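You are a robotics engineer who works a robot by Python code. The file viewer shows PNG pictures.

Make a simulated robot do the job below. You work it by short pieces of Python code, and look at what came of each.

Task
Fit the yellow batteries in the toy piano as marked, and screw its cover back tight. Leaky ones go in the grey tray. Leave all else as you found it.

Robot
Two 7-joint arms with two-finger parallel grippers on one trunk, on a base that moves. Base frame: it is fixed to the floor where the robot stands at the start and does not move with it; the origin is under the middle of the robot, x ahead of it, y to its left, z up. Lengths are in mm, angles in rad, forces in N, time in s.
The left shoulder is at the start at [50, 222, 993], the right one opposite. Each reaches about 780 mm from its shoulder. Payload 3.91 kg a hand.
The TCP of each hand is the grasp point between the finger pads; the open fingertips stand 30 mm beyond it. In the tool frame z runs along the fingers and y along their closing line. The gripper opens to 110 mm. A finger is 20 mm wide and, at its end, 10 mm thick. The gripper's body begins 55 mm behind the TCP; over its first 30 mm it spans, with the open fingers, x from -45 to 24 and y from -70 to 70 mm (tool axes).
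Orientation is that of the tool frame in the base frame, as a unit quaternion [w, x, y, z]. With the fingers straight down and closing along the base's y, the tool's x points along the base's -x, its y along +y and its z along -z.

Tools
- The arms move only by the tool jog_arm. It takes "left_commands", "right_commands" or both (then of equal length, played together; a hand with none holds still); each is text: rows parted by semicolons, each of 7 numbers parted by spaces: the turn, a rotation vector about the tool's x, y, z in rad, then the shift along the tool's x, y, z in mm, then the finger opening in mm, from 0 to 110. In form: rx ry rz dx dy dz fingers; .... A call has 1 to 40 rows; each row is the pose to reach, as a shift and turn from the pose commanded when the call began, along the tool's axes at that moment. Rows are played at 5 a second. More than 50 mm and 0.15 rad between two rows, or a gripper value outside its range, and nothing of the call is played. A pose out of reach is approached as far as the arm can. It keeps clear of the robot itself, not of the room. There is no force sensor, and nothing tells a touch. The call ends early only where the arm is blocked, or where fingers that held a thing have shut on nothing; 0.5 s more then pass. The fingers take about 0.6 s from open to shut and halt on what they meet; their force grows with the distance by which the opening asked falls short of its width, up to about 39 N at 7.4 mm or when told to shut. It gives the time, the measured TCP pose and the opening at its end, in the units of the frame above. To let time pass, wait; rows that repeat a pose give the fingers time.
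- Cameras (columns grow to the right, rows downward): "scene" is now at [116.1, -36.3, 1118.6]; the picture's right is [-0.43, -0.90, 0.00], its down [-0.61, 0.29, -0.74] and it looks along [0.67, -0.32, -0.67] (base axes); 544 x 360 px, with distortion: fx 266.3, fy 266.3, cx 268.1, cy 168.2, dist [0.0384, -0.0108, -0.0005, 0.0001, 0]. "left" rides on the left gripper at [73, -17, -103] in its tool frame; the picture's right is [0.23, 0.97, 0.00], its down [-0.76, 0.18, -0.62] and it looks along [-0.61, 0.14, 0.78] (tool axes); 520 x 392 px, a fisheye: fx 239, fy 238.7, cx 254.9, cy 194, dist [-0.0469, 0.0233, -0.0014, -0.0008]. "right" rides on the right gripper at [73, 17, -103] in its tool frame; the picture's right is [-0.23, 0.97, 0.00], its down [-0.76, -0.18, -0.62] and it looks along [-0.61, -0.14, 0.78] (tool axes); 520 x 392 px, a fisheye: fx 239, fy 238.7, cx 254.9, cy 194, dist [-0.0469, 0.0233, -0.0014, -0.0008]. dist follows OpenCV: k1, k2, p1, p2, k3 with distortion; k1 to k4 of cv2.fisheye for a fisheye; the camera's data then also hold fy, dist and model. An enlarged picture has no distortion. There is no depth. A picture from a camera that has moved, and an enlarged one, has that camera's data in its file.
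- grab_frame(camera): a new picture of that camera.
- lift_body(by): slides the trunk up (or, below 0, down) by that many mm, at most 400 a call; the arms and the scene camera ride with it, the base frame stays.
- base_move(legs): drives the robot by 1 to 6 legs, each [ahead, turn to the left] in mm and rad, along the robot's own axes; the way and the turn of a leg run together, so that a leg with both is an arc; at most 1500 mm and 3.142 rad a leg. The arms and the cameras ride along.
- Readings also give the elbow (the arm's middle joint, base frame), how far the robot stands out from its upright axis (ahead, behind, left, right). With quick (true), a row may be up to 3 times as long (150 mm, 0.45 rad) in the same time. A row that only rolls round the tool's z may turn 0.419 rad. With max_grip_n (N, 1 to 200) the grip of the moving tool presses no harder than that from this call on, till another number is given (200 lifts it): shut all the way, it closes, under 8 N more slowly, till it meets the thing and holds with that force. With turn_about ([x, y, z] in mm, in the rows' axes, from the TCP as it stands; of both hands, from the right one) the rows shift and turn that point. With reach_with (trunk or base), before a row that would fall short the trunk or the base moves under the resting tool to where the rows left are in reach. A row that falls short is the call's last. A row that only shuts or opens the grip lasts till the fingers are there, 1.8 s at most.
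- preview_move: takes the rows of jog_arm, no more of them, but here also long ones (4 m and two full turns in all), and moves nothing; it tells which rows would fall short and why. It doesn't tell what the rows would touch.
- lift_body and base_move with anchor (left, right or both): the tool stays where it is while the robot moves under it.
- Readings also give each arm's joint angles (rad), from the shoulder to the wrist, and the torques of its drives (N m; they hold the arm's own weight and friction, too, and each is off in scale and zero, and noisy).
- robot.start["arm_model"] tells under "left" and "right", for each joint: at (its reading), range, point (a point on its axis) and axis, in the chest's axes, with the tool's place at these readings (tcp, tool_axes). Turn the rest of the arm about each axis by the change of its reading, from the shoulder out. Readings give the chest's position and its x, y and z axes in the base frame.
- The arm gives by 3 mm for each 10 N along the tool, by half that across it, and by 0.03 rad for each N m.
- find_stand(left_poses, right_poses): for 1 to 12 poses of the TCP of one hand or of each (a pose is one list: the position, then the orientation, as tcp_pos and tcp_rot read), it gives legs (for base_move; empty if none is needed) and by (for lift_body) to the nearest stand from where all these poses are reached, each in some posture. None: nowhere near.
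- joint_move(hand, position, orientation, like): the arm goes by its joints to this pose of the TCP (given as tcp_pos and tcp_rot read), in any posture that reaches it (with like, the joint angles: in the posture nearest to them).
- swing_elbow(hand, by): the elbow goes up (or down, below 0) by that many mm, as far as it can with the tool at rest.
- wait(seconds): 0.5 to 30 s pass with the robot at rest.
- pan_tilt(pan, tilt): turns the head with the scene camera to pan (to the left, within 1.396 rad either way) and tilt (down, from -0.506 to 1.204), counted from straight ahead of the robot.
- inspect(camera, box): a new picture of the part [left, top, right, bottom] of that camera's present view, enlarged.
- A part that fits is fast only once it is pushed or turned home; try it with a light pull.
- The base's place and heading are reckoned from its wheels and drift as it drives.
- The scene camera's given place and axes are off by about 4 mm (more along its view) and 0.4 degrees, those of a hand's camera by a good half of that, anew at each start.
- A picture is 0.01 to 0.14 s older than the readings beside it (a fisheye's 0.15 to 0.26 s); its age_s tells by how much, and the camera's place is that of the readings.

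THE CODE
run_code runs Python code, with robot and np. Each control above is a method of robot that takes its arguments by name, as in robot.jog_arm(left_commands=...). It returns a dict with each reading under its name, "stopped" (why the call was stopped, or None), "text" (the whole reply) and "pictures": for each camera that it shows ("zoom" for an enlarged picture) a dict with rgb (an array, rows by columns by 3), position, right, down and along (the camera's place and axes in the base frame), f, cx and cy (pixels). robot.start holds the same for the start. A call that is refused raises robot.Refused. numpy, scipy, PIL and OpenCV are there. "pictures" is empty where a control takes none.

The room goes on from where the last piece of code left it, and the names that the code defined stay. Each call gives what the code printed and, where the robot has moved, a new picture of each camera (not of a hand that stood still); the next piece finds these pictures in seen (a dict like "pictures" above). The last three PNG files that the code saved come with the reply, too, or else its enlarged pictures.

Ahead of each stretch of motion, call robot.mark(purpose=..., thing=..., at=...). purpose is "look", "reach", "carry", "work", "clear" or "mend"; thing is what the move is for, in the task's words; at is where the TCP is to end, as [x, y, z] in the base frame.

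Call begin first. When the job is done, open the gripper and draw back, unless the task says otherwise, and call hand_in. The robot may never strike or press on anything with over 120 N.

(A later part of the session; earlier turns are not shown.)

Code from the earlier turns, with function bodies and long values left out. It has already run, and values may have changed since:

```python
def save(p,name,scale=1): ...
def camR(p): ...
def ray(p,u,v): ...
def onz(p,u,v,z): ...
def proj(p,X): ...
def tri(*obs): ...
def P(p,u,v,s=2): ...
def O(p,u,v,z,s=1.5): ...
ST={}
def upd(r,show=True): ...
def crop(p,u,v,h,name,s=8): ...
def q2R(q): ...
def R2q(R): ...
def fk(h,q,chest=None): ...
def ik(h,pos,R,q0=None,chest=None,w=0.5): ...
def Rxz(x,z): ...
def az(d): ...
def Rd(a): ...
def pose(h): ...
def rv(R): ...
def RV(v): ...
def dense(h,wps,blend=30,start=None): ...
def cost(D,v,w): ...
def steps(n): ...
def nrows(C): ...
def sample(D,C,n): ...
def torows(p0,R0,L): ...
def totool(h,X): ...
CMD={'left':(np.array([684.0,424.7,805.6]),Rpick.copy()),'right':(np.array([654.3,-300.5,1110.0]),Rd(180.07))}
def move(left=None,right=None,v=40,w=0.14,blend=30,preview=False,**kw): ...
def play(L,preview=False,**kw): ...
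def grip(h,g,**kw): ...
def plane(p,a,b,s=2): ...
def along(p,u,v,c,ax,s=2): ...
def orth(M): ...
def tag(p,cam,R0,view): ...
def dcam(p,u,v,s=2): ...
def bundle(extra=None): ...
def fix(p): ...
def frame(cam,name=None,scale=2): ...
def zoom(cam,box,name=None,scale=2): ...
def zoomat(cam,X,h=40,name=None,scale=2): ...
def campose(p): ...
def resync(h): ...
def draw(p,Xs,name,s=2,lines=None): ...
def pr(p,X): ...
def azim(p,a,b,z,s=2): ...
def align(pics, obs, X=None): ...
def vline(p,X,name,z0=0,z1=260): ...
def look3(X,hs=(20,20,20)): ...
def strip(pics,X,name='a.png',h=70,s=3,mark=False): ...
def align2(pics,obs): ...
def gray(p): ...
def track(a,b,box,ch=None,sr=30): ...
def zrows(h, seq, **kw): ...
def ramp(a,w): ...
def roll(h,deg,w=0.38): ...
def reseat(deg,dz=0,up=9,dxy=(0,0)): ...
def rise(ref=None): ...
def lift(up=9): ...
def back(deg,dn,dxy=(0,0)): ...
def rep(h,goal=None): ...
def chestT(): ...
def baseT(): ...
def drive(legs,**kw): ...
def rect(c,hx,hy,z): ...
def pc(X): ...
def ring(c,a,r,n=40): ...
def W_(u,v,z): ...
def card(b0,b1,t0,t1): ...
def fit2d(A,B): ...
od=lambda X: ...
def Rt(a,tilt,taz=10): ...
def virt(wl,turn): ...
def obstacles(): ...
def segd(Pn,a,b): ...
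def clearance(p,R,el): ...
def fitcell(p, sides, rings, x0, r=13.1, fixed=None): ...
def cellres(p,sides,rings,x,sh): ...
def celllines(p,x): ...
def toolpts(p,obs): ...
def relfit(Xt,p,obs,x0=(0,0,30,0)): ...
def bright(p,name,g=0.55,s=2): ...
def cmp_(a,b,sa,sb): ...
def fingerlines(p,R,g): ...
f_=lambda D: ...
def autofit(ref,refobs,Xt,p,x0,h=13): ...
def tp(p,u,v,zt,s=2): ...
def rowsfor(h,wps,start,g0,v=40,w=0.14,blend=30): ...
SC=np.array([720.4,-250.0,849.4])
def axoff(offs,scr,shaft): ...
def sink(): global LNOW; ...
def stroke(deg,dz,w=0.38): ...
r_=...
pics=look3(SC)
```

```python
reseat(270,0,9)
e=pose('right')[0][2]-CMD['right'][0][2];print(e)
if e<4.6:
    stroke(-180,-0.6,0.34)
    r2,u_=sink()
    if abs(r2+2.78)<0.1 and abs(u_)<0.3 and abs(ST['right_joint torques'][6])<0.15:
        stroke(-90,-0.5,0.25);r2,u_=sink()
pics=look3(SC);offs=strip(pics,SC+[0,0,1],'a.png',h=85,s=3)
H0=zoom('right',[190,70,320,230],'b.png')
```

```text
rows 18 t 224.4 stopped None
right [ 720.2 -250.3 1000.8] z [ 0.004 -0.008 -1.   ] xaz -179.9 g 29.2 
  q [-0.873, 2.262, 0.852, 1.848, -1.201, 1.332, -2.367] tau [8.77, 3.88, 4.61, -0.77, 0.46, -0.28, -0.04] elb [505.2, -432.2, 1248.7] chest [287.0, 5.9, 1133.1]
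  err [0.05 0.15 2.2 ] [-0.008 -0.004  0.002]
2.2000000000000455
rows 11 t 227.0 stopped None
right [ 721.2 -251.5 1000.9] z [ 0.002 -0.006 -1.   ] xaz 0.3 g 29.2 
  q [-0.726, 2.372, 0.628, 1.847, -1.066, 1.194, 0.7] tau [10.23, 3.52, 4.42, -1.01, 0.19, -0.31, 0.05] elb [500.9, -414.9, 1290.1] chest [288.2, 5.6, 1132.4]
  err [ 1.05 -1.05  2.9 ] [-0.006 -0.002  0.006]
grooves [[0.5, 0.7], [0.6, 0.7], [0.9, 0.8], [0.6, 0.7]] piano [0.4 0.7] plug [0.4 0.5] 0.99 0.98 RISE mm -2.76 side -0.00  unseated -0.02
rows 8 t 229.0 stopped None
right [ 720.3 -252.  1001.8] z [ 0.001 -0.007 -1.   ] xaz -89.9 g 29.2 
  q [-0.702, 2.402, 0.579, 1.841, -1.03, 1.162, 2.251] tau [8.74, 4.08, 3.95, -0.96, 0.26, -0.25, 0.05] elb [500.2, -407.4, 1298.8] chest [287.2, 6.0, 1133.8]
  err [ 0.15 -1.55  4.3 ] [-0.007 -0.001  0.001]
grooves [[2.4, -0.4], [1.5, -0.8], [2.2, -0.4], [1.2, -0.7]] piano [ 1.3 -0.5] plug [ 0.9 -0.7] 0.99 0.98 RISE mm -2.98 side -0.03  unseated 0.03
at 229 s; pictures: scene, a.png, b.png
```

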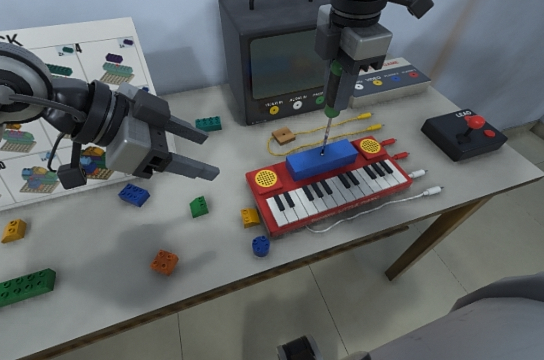

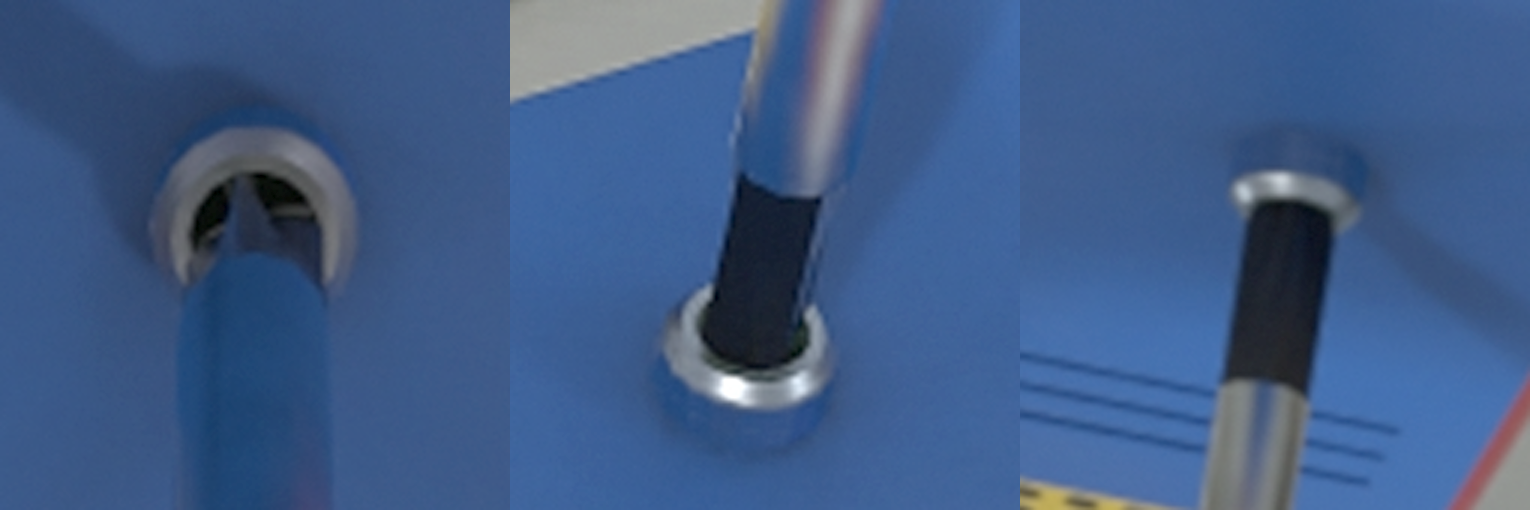

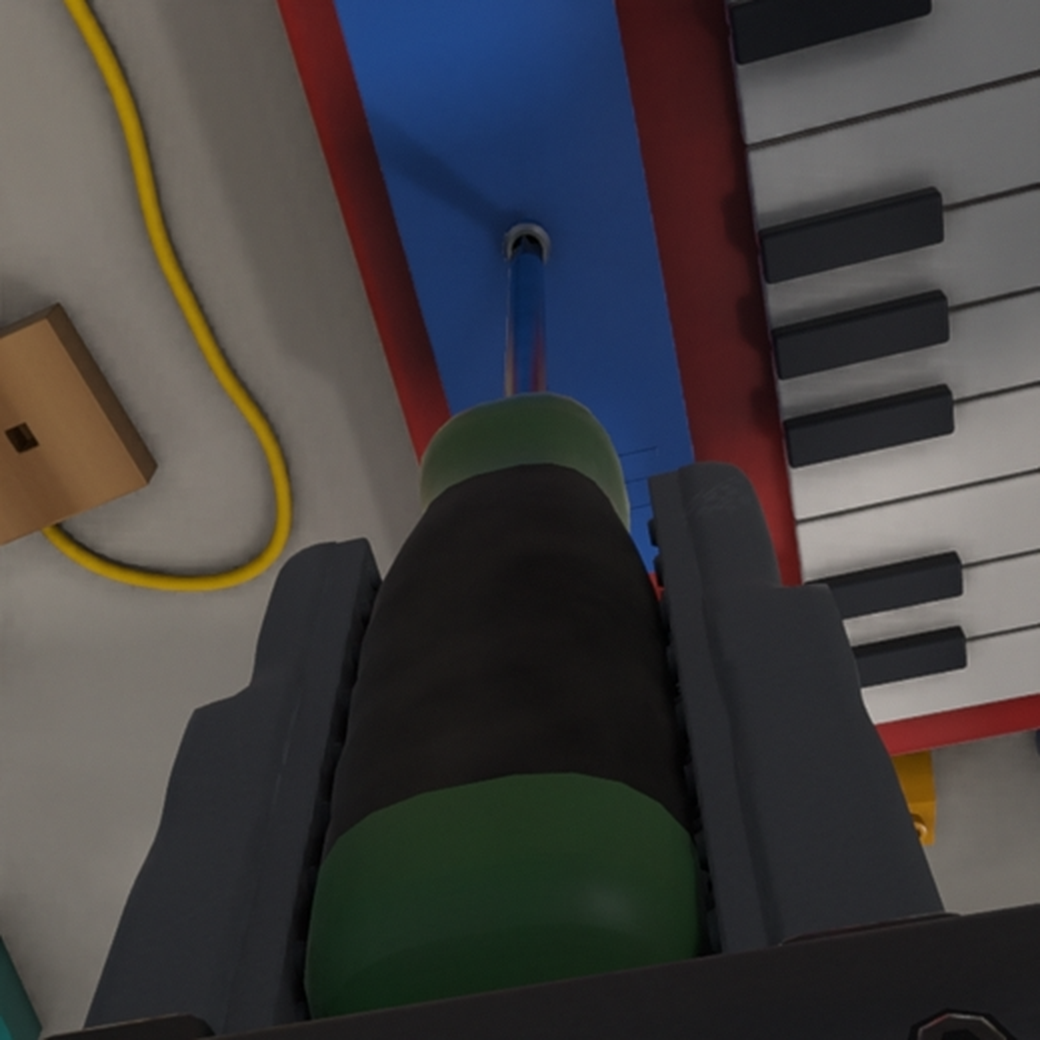

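```python
reseat(180,0,9.5)
e=pose('right')[0][2]-CMD['right'][0][2];print(e)
if e<5.2:
    stroke(-85,-1.2,0.2)
    r2,u_=sink()
pics=look3(SC);offs=strip(pics,SC+[0,0,1],'a.png',h=85,s=3)
H1=zoom('right',[190,70,320,230],'b.png')
```

```text
rows 15 t 232.2 stopped None
right [ 719.9 -251.9 1001.8] z [ 0.001 -0.001 -1.   ] xaz 89.8 g 29.2 
  q [-0.902, 2.243, 0.892, 1.845, -1.216, 1.351, -0.787] tau [9.75, 3.86, 4.66, -1.19, -0.04, -0.27, -0.03] elb [504.6, -435.8, 1246.6] chest [287.1, 6.0, 1134.0]
  err [-0.25 -1.45  4.3 ] [-0.001 -0.001 -0.003]
4.300000000000068
rows 9 t 234.6 stopped None
right [ 719.8 -252.  1001.3] z [ 0.008 -0.004 -1.   ] xaz 5.2 g 29.2 
  q [-0.784, 2.316, 0.723, 1.85, -1.131, 1.253, 0.651] tau [9.01, 3.36, 3.59, -0.74, 0.01, -0.34, 0.04] elb [502.1, -425.4, 1272.7] chest [288.6, 7.2, 1132.5]
  err [-0.35 -1.55  5.  ] [-0.004 -0.008  0.003]
grooves [[1.3, -0.3], [1.3, -0.3], [1.0, -0.6], [0.6, -0.7]] piano [ 0.6 -0.6] plug [ 0.3 -0.7] 0.98 0.98 RISE mm -3.14 side -0.03  unseated -0.02
at 235 s; pictures: scene, right, a.png, b.png
```

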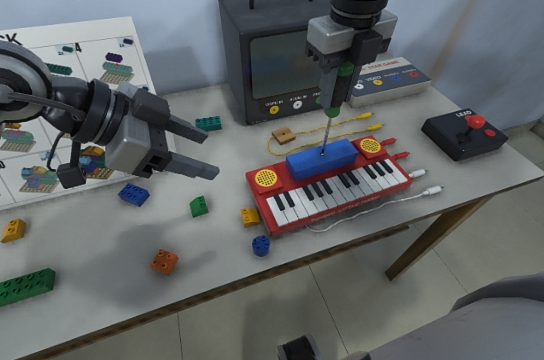

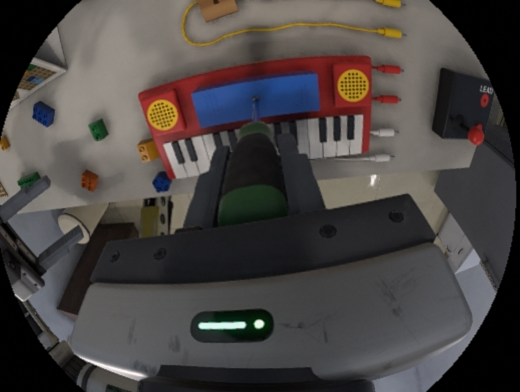

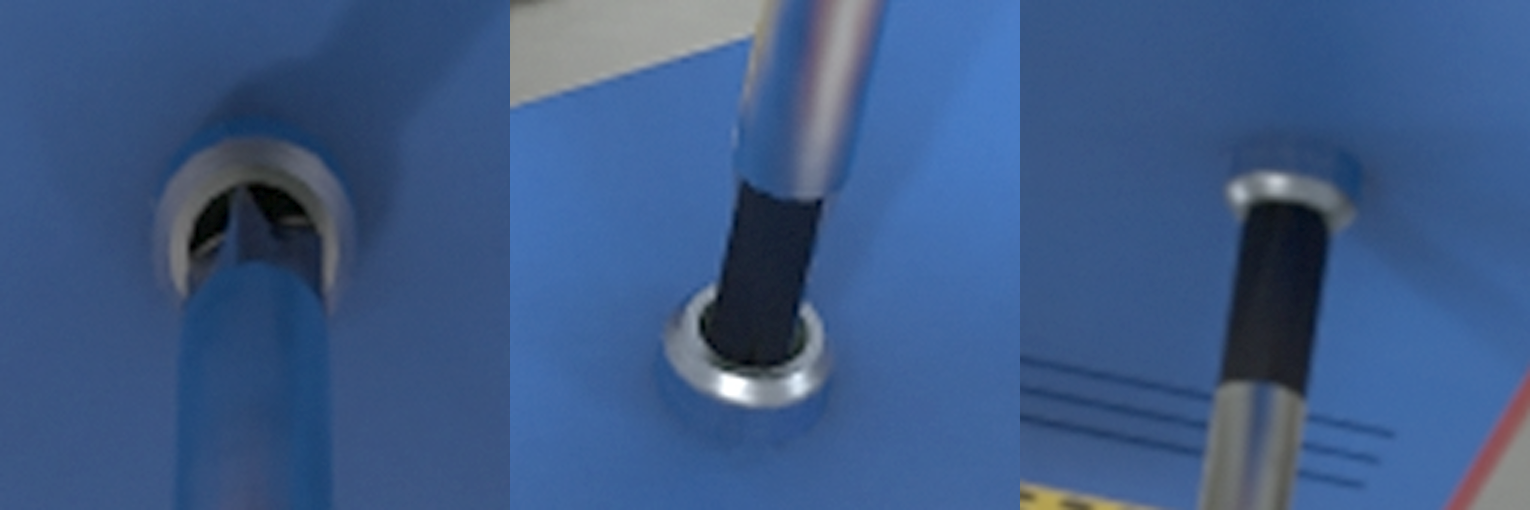

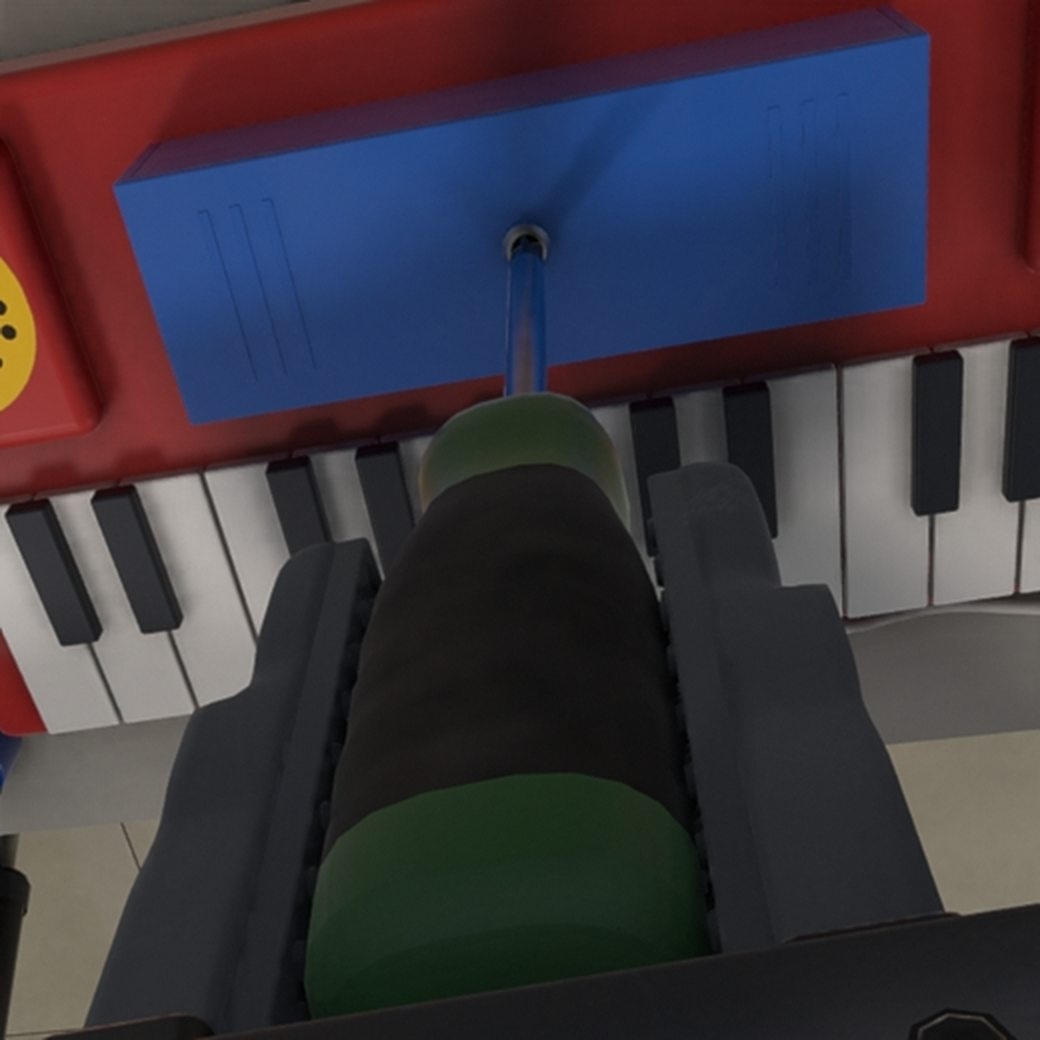

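```python
stroke(-20,-0.2,0.1)
r2,u_=sink()
pics=look3(SC);offs=strip(pics,SC+[0,0,1],'a.png',h=85,s=3)
H2=zoom('right',[190,70,320,230],'b.png')
print('handle',track(H1,H2,(200,290,310,380),None,40))
```

```text
rows 5 t 235.9 stopped None
right [ 720.5 -251.  1000.8] z [ 0.003 -0.01  -1.   ] xaz -14.7 g 29.2 
  q [-0.752, 2.353, 0.668, 1.841, -1.093, 1.223, 0.981] tau [7.64, 3.66, 2.93, -0.71, 0.14, -0.28, 0.12] elb [506.4, -417.2, 1280.9] chest [288.6, 7.4, 1132.5]
  err [ 0.35 -0.55  4.7 ] [-0.01  -0.003  0.005]
grooves [[2.3, -1.6], [2.0, -1.9], [1.2, -1.6], [2.2, -1.3]] piano [ 1.8 -0.9] plug [ 1.4 -1. ] 0.99 0.95 RISE mm -3.12 side 0.13  unseated 0.00
handle (array([-1.216,  0.156]), 0.9707049131393433)
at 236 s; pictures: scene, right, a.png, b.png
```

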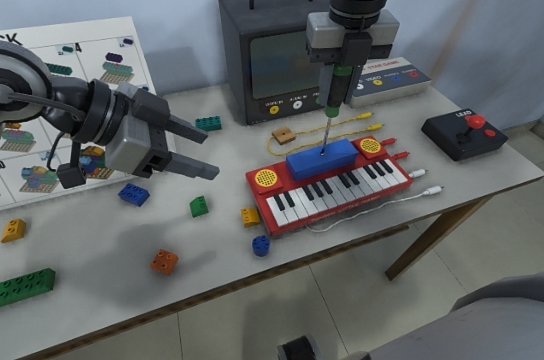

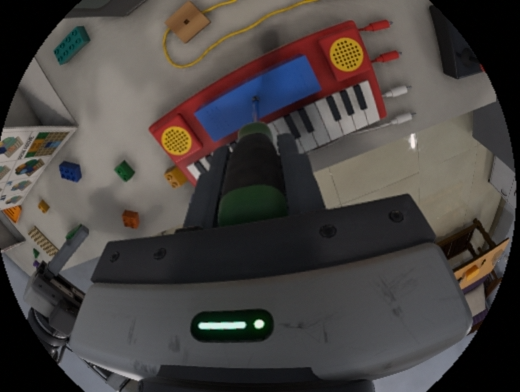

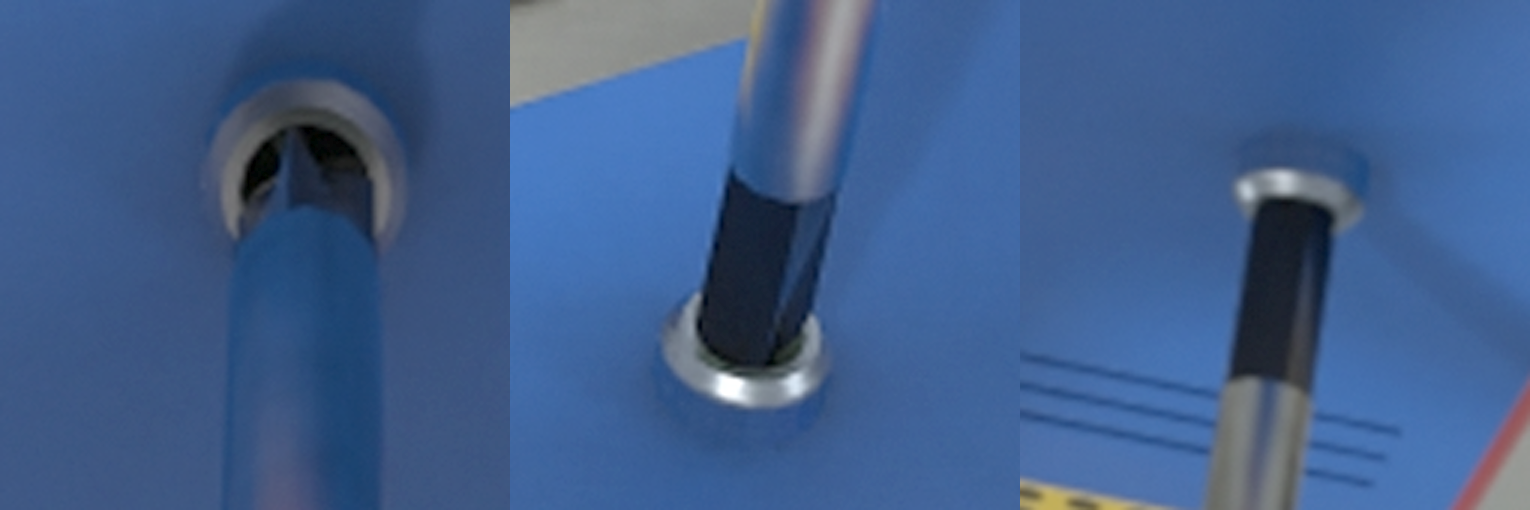

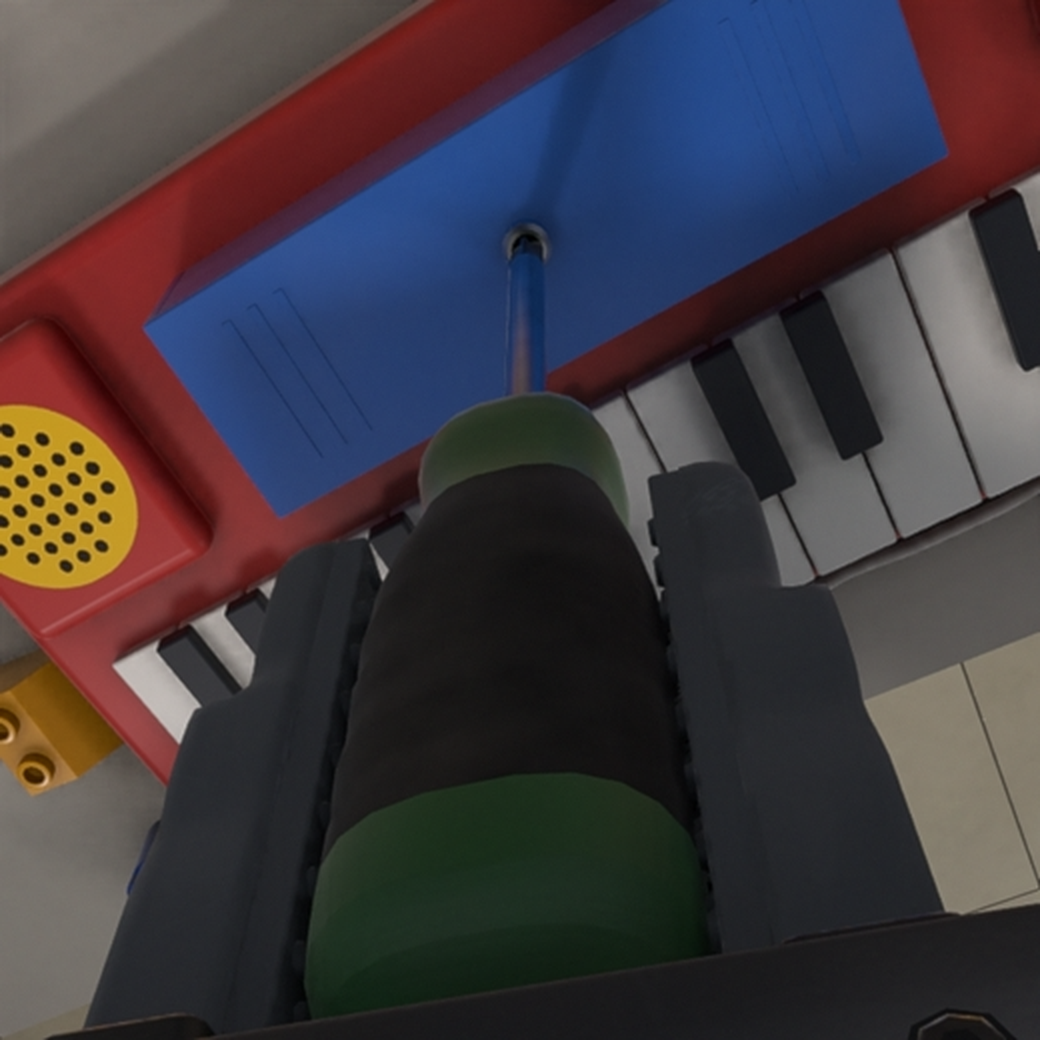

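```python
stroke(-20,-0.2,0.1)
r2,u_=sink()
pics=look3(SC);offs=strip(pics,SC+[0,0,1],'a.png',h=85,s=3)
H3=zoom('right',[190,70,320,230],'b.png')
print('handle',track(H1,H3,(200,290,310,380),None,40))
```

```text
rows 5 t 237.2 stopped None
right [ 721.1 -251.3 1001.4] z [ 0.006 -0.008 -1.   ] xaz -34.1 g 29.2 
  q [-0.728, 2.367, 0.632, 1.85, -1.075, 1.196, 1.307] tau [7.21, 3.66, 3.1, -1.06, 0.32, -0.45, 0.24] elb [502.6, -413.6, 1285.2] chest [288.6, 7.2, 1132.9]
  err [ 0.95 -0.85  5.5 ] [-0.008 -0.006  0.016]
grooves [[2.9, -0.9], [2.1, -1.1], [2.6, -0.9], [2.1, -1.1]] piano [ 2.  -0.7] plug [ 1.4 -0.9] 0.99 0.91 RISE mm -3.14 side 0.05  unseated 13.59
handle (array([-1.169,  0.166]), 0.9539828300476074)
at 237 s; pictures: scene, right, a.png, b.png
```

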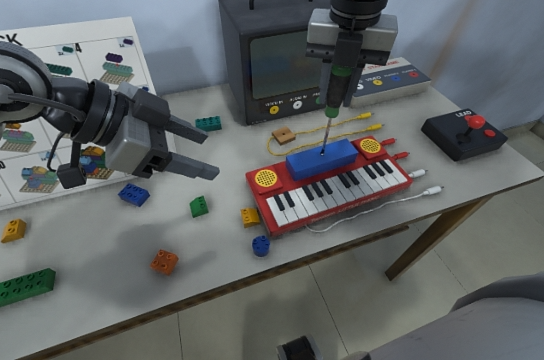

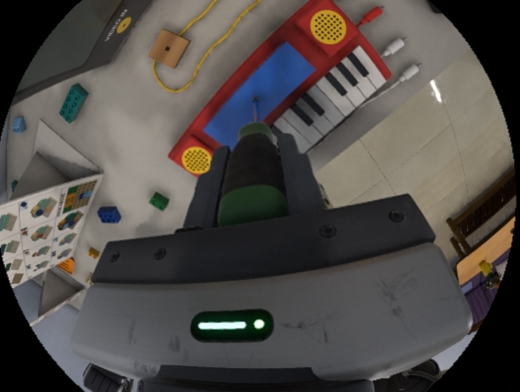

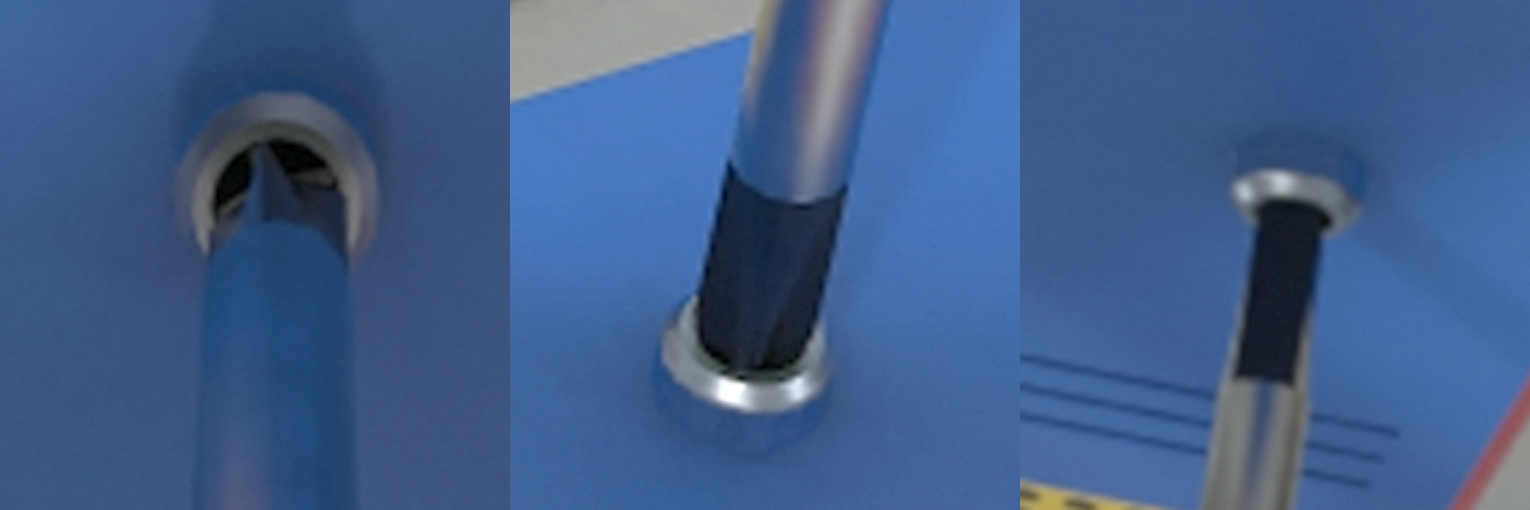

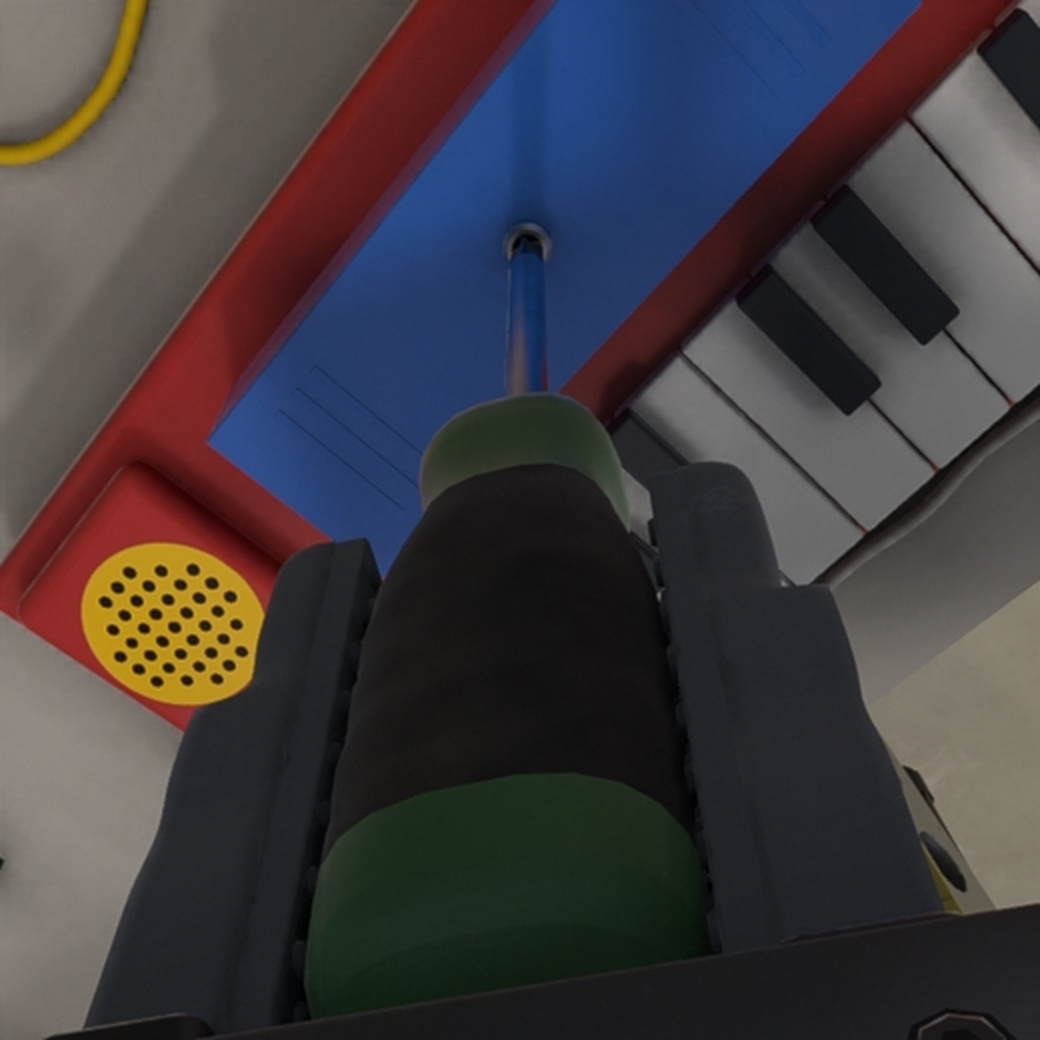

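```python
T3=zoom('right',[246,88,266,108])
stroke(-12,-0.2,0.07)
r2,u_=sink()
pics=look3(SC);offs=strip(pics,SC+[0,0,1],'a.png',h=85,s=3)
H4=zoom('right',[190,70,320,230],'b.png');T4=zoom('right',[246,88,266,108])
print('handle',track(H1,H4,(200,290,310,380),None,40))
save((255*(np.hstack([T3['rgb'],T4['rgb']])/255.)**0.55).astype(np.uint8),'c.png',1.5)
```

```text
rows 5 t 238.5 stopped None
right [ 721.2 -251.3 1001.4] z [ 0.004 -0.006 -1.   ] xaz -46.0 g 29.2 
  q [-0.707, 2.391, 0.595, 1.848, -1.049, 1.171, 1.501] tau [8.22, 3.66, 2.78, -0.75, 0.35, -0.48, 0.38] elb [500.3, -409.3, 1291.7] chest [288.6, 7.2, 1132.9]
  err [ 1.05 -0.85  5.7 ] [-0.006 -0.004  0.017]
grooves [[2.4, -1.1], [0.9, -1.5], [3.1, -0.9], [1.7, -1.2]] piano [ 1.5 -0.8] plug [ 0.9 -1. ] 1.0 0.91 RISE mm -3.14 side -0.03  unseated 13.61
handle (array([-3.735,  0.449]), 0.8890441060066223)
at 239 s; pictures: scene, right, a.png, b.png, c.png
```

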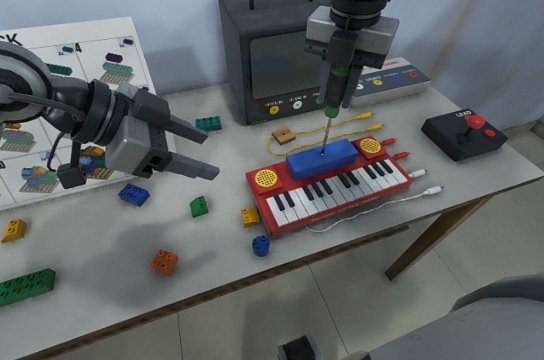

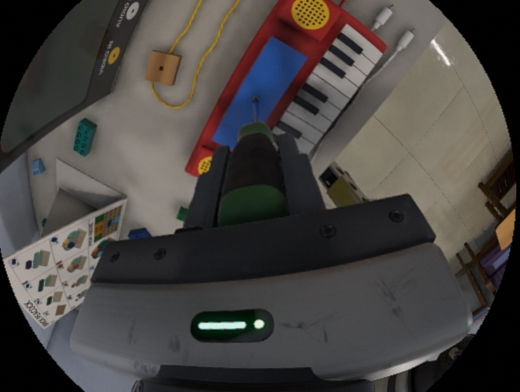

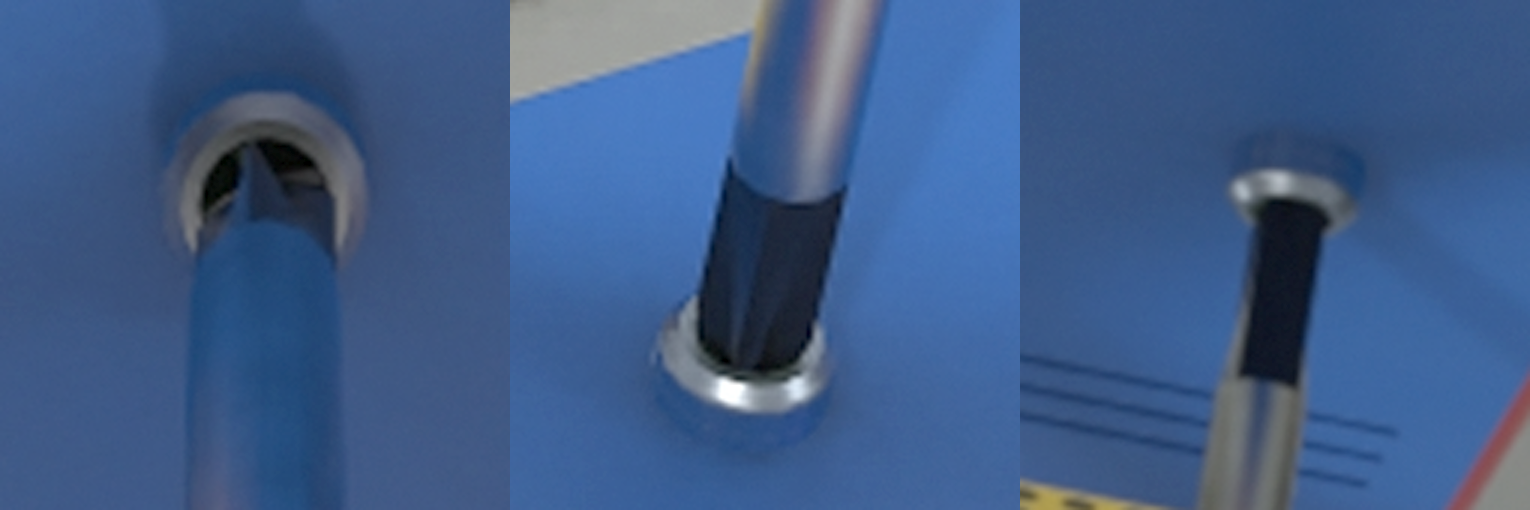

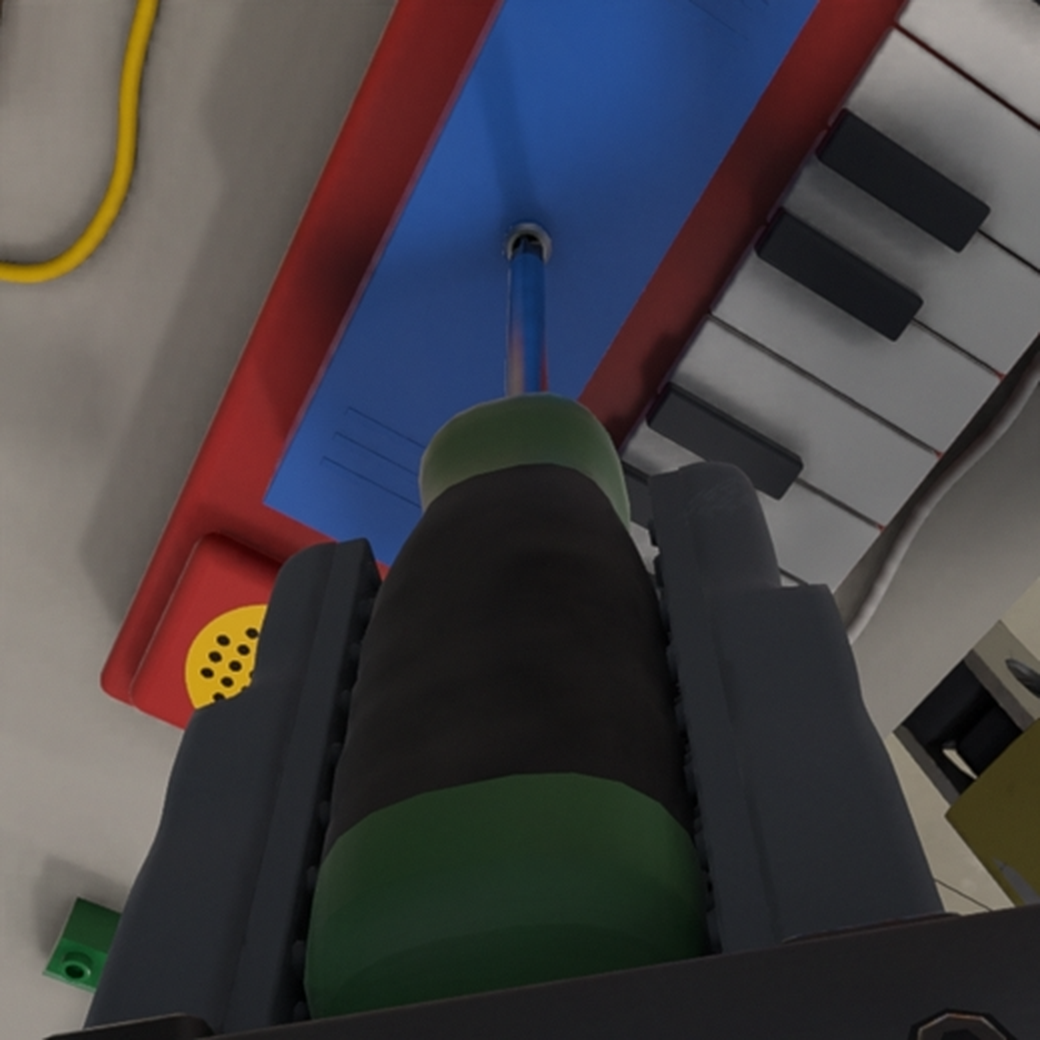

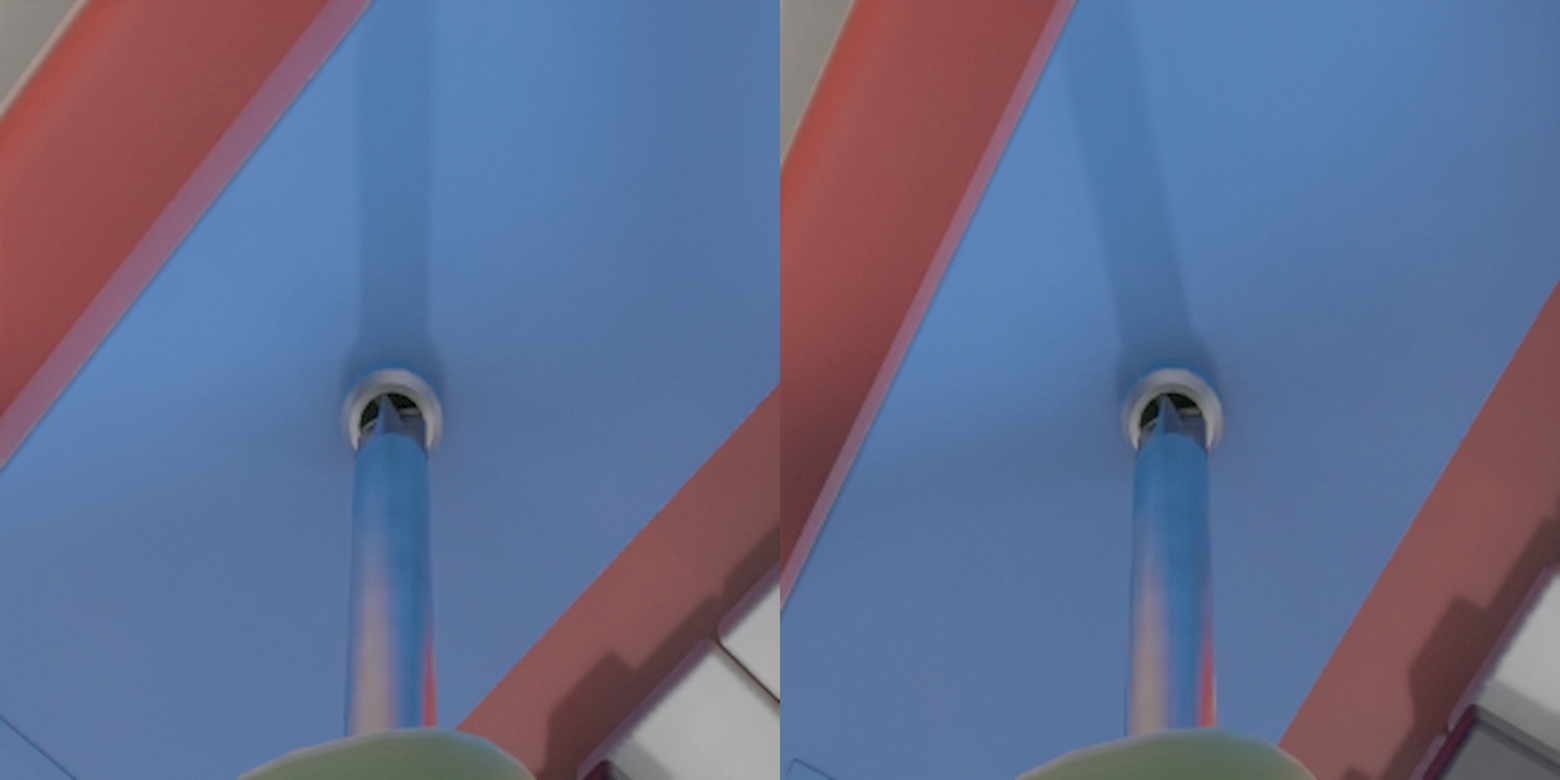

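```python
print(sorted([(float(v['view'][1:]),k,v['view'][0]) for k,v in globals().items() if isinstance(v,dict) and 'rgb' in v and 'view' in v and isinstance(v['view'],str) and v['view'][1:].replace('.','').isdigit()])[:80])
stroke(-15,-0.3,0.08)
r2,u_=sink()
pics=look3(SC);offs=strip(pics,SC+[0,0,1],'a.png',h=85,s=3)
H5=zoom('right',[190,70,320,230],'b.png')
print('handle',track(H4,H5,(200,290,310,380),None,40))
```

```text
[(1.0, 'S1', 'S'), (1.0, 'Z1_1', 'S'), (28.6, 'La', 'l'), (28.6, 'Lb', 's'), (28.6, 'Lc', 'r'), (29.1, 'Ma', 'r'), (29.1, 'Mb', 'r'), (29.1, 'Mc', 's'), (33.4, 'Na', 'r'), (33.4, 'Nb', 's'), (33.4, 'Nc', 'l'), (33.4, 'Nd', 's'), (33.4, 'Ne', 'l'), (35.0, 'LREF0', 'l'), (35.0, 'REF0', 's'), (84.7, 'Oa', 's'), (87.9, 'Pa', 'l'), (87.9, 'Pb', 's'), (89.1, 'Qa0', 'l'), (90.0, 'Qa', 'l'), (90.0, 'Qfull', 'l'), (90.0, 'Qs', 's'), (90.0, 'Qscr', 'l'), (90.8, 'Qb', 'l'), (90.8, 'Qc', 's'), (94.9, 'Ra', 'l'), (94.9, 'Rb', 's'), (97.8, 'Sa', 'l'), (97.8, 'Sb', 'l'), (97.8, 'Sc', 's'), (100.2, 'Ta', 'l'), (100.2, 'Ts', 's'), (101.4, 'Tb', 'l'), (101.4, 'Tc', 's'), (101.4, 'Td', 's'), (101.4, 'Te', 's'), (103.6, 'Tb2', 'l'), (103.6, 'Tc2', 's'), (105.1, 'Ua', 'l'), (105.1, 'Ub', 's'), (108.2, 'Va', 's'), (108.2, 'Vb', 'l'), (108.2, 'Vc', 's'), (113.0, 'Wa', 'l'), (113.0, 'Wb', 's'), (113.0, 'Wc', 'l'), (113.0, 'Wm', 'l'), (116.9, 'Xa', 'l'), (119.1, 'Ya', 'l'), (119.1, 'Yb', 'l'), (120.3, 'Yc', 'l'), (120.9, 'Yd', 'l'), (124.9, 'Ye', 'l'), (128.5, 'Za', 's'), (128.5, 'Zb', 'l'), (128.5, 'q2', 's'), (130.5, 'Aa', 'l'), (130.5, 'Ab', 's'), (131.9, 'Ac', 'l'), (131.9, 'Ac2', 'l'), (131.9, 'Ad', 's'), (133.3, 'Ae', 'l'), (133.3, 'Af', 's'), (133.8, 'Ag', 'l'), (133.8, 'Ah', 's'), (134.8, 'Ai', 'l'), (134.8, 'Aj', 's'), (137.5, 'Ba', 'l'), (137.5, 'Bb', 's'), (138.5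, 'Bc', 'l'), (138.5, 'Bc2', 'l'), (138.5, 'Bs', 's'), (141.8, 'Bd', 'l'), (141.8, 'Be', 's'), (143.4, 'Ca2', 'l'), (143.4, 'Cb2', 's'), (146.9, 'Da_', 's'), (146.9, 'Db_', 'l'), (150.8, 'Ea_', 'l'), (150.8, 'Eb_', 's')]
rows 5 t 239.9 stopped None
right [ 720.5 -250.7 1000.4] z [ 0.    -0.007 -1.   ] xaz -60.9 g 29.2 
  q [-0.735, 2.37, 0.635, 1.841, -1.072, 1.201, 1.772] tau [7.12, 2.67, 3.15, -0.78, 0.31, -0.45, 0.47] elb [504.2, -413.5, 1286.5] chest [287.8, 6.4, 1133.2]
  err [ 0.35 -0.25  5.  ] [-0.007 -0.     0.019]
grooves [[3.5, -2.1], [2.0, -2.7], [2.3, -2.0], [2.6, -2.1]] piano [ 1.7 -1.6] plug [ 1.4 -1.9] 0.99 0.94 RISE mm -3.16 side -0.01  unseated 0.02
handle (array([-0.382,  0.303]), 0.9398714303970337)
at 240 s; pictures: scene, right, a.png, b.png
```

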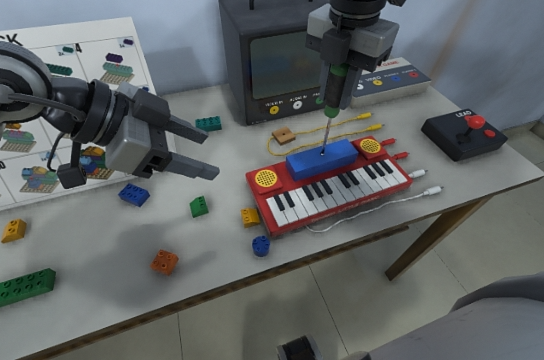

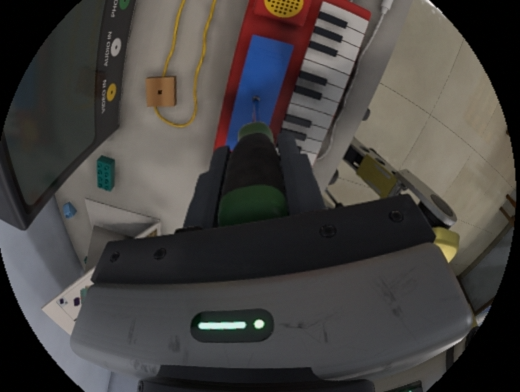

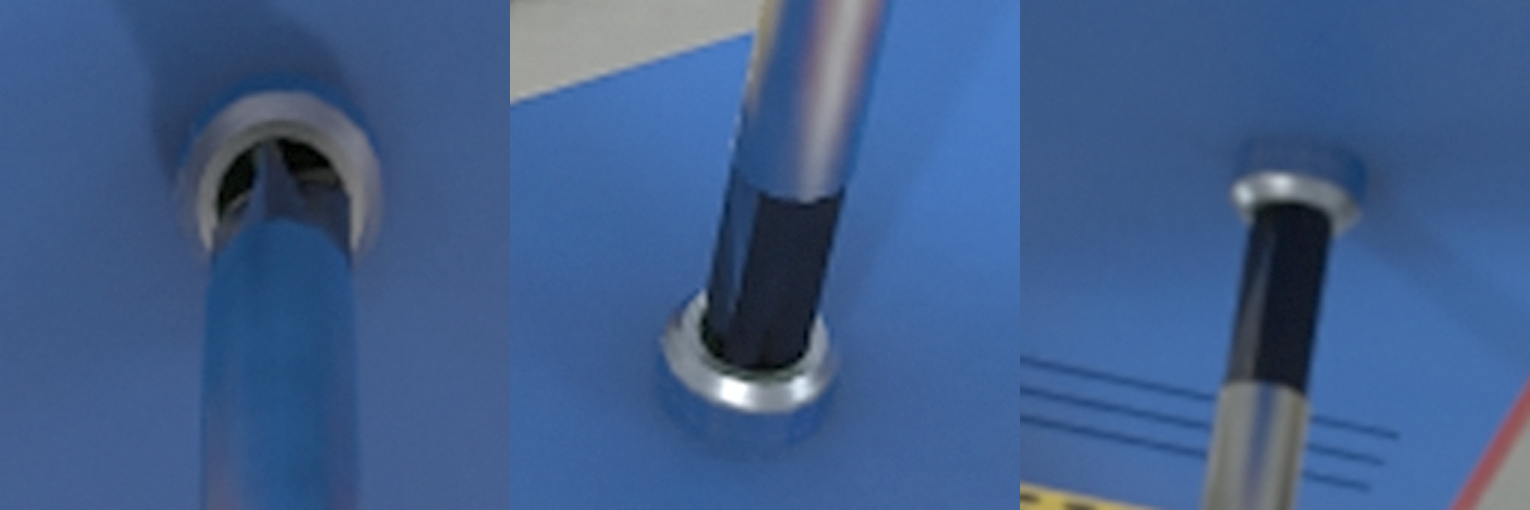

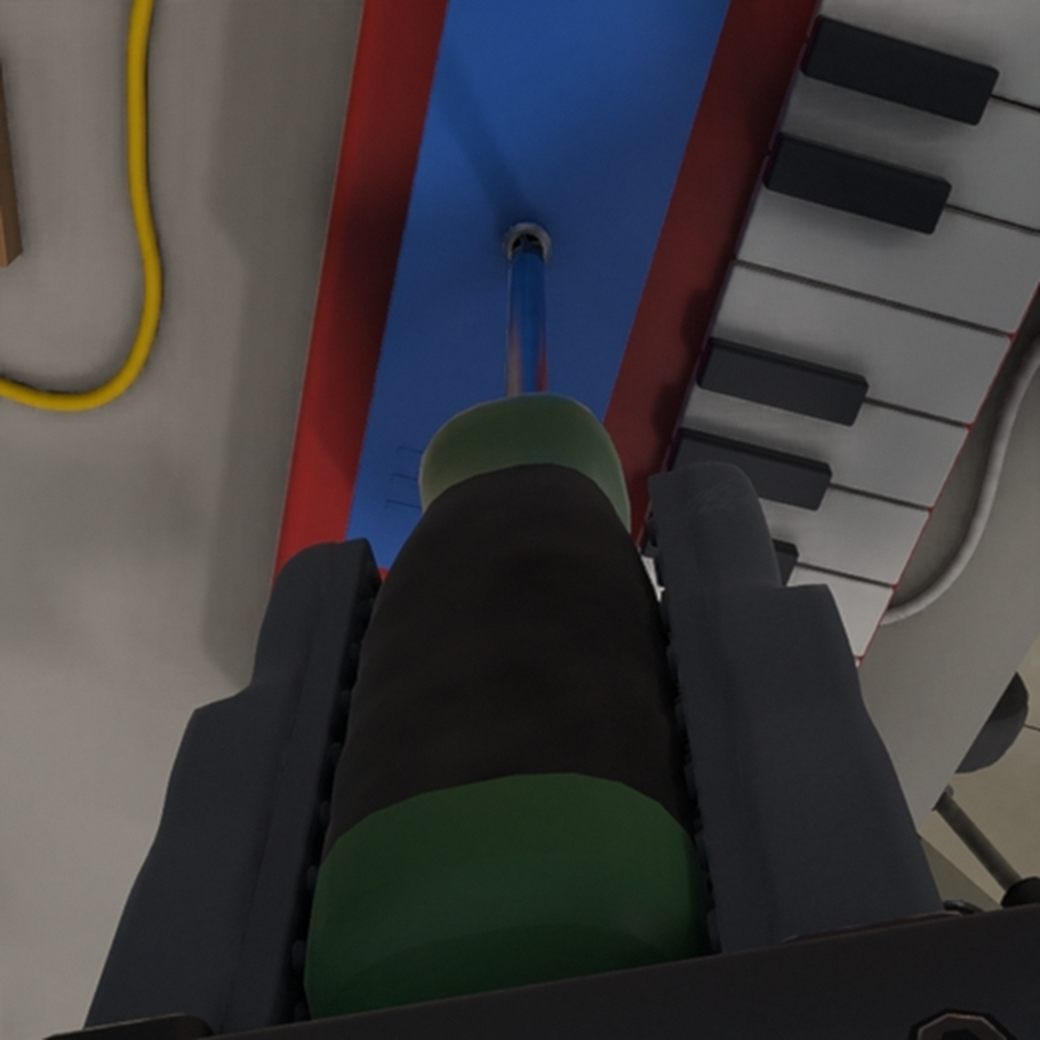

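```python
zrows('right',[(np.radians(2.5),[0,0,0.3]),(np.radians(5),[0,0,0.6])])
r2,u_=sink()
pics=look3(SC);offs=strip(pics,SC+[0,0,1],'a.png',h=85,s=3)
```

```text
rows 2 t 240.6 stopped None
right [ 720.  -251.  1000.4] z [ 0.004 -0.005 -1.   ] xaz -57.2 g 29.2 
  q [-0.737, 2.361, 0.641, 1.847, -1.079, 1.203, 1.712] tau [8.87, 3.31, 3.5, -0.63, 0.16, -0.38, 0.0] elb [499.6, -414.1, 1284.8] chest [287.8, 6.3, 1133.1]
  err [-0.15 -0.55  4.4 ] [-0.005 -0.004 -0.004]
grooves [[3.8, -0.2], [2.2, -0.6], [1.6, -0.6], [1.7, -0.7]] piano [ 1.7 -0.4] plug [ 1.2 -0.5] 0.98 0.91 RISE mm -3.15 side 0.00  unseated 0.04
at 241 s; pictures: scene, right, a.png
```

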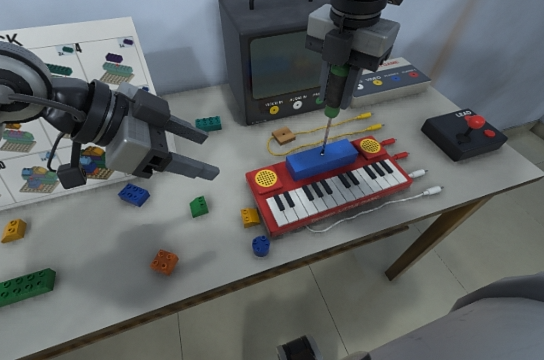

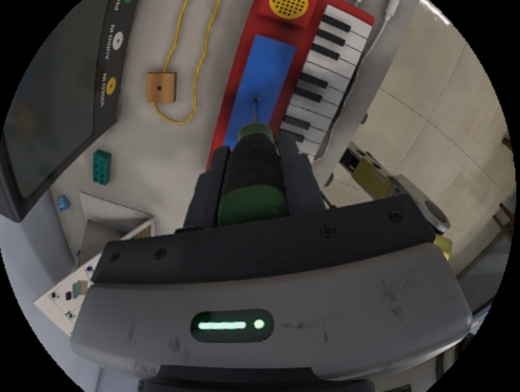

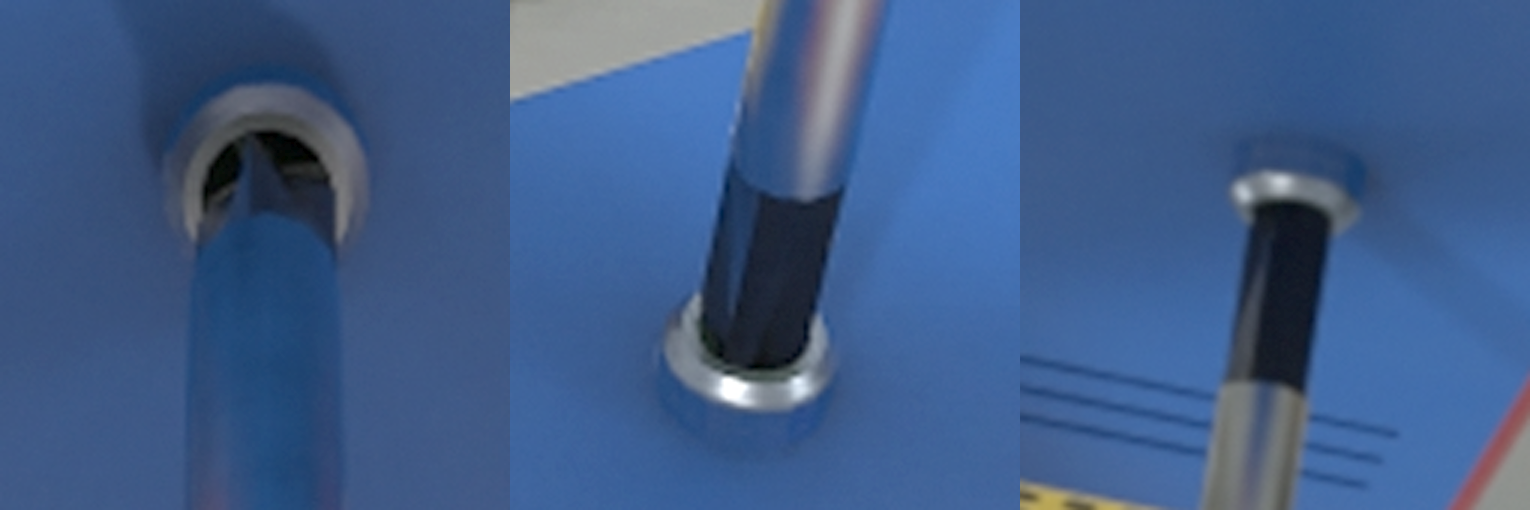

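```python
stroke(-22,-1.0,0.1)
r2,u_=sink()
t1=ST['right_joint torques'][6]
pics=look3(SC);offs=strip(pics,SC+[0,0,1],'a.png',h=85,s=3)
H6=zoom('right',[190,70,320,230],'b.png')
print('handle',track(H5,H6,(200,290,310,380),None,40))
```

```text
rows 5 t 241.9 stopped None
right [ 720.2 -250.9 1001.1] z [ 0.005 -0.007 -1.   ] xaz -77.3 g 29.2 
  q [-0.698, 2.402, 0.579, 1.848, -1.035, 1.159, 2.04] tau [7.92, 3.46, 2.53, -0.84, 0.41, -0.48, 0.6] elb [502.7, -406.0, 1298.1] chest [287.7, 6.4, 1133.2]
  err [ 0.05 -0.45  6.1 ] [-0.007 -0.005  0.029]
grooves [[3.8, -1.3], [2.3, -1.8], [2.3, -1.4], [2.5, -1.4]] piano [ 2. -1.] plug [ 1.5 -1.1] 0.99 0.97 RISE mm -3.14 side 0.02  unseated -0.04
handle (array([0.357, 0.063]), 0.9412022233009338)
at 242 s; pictures: scene, right, a.png, b.png
```

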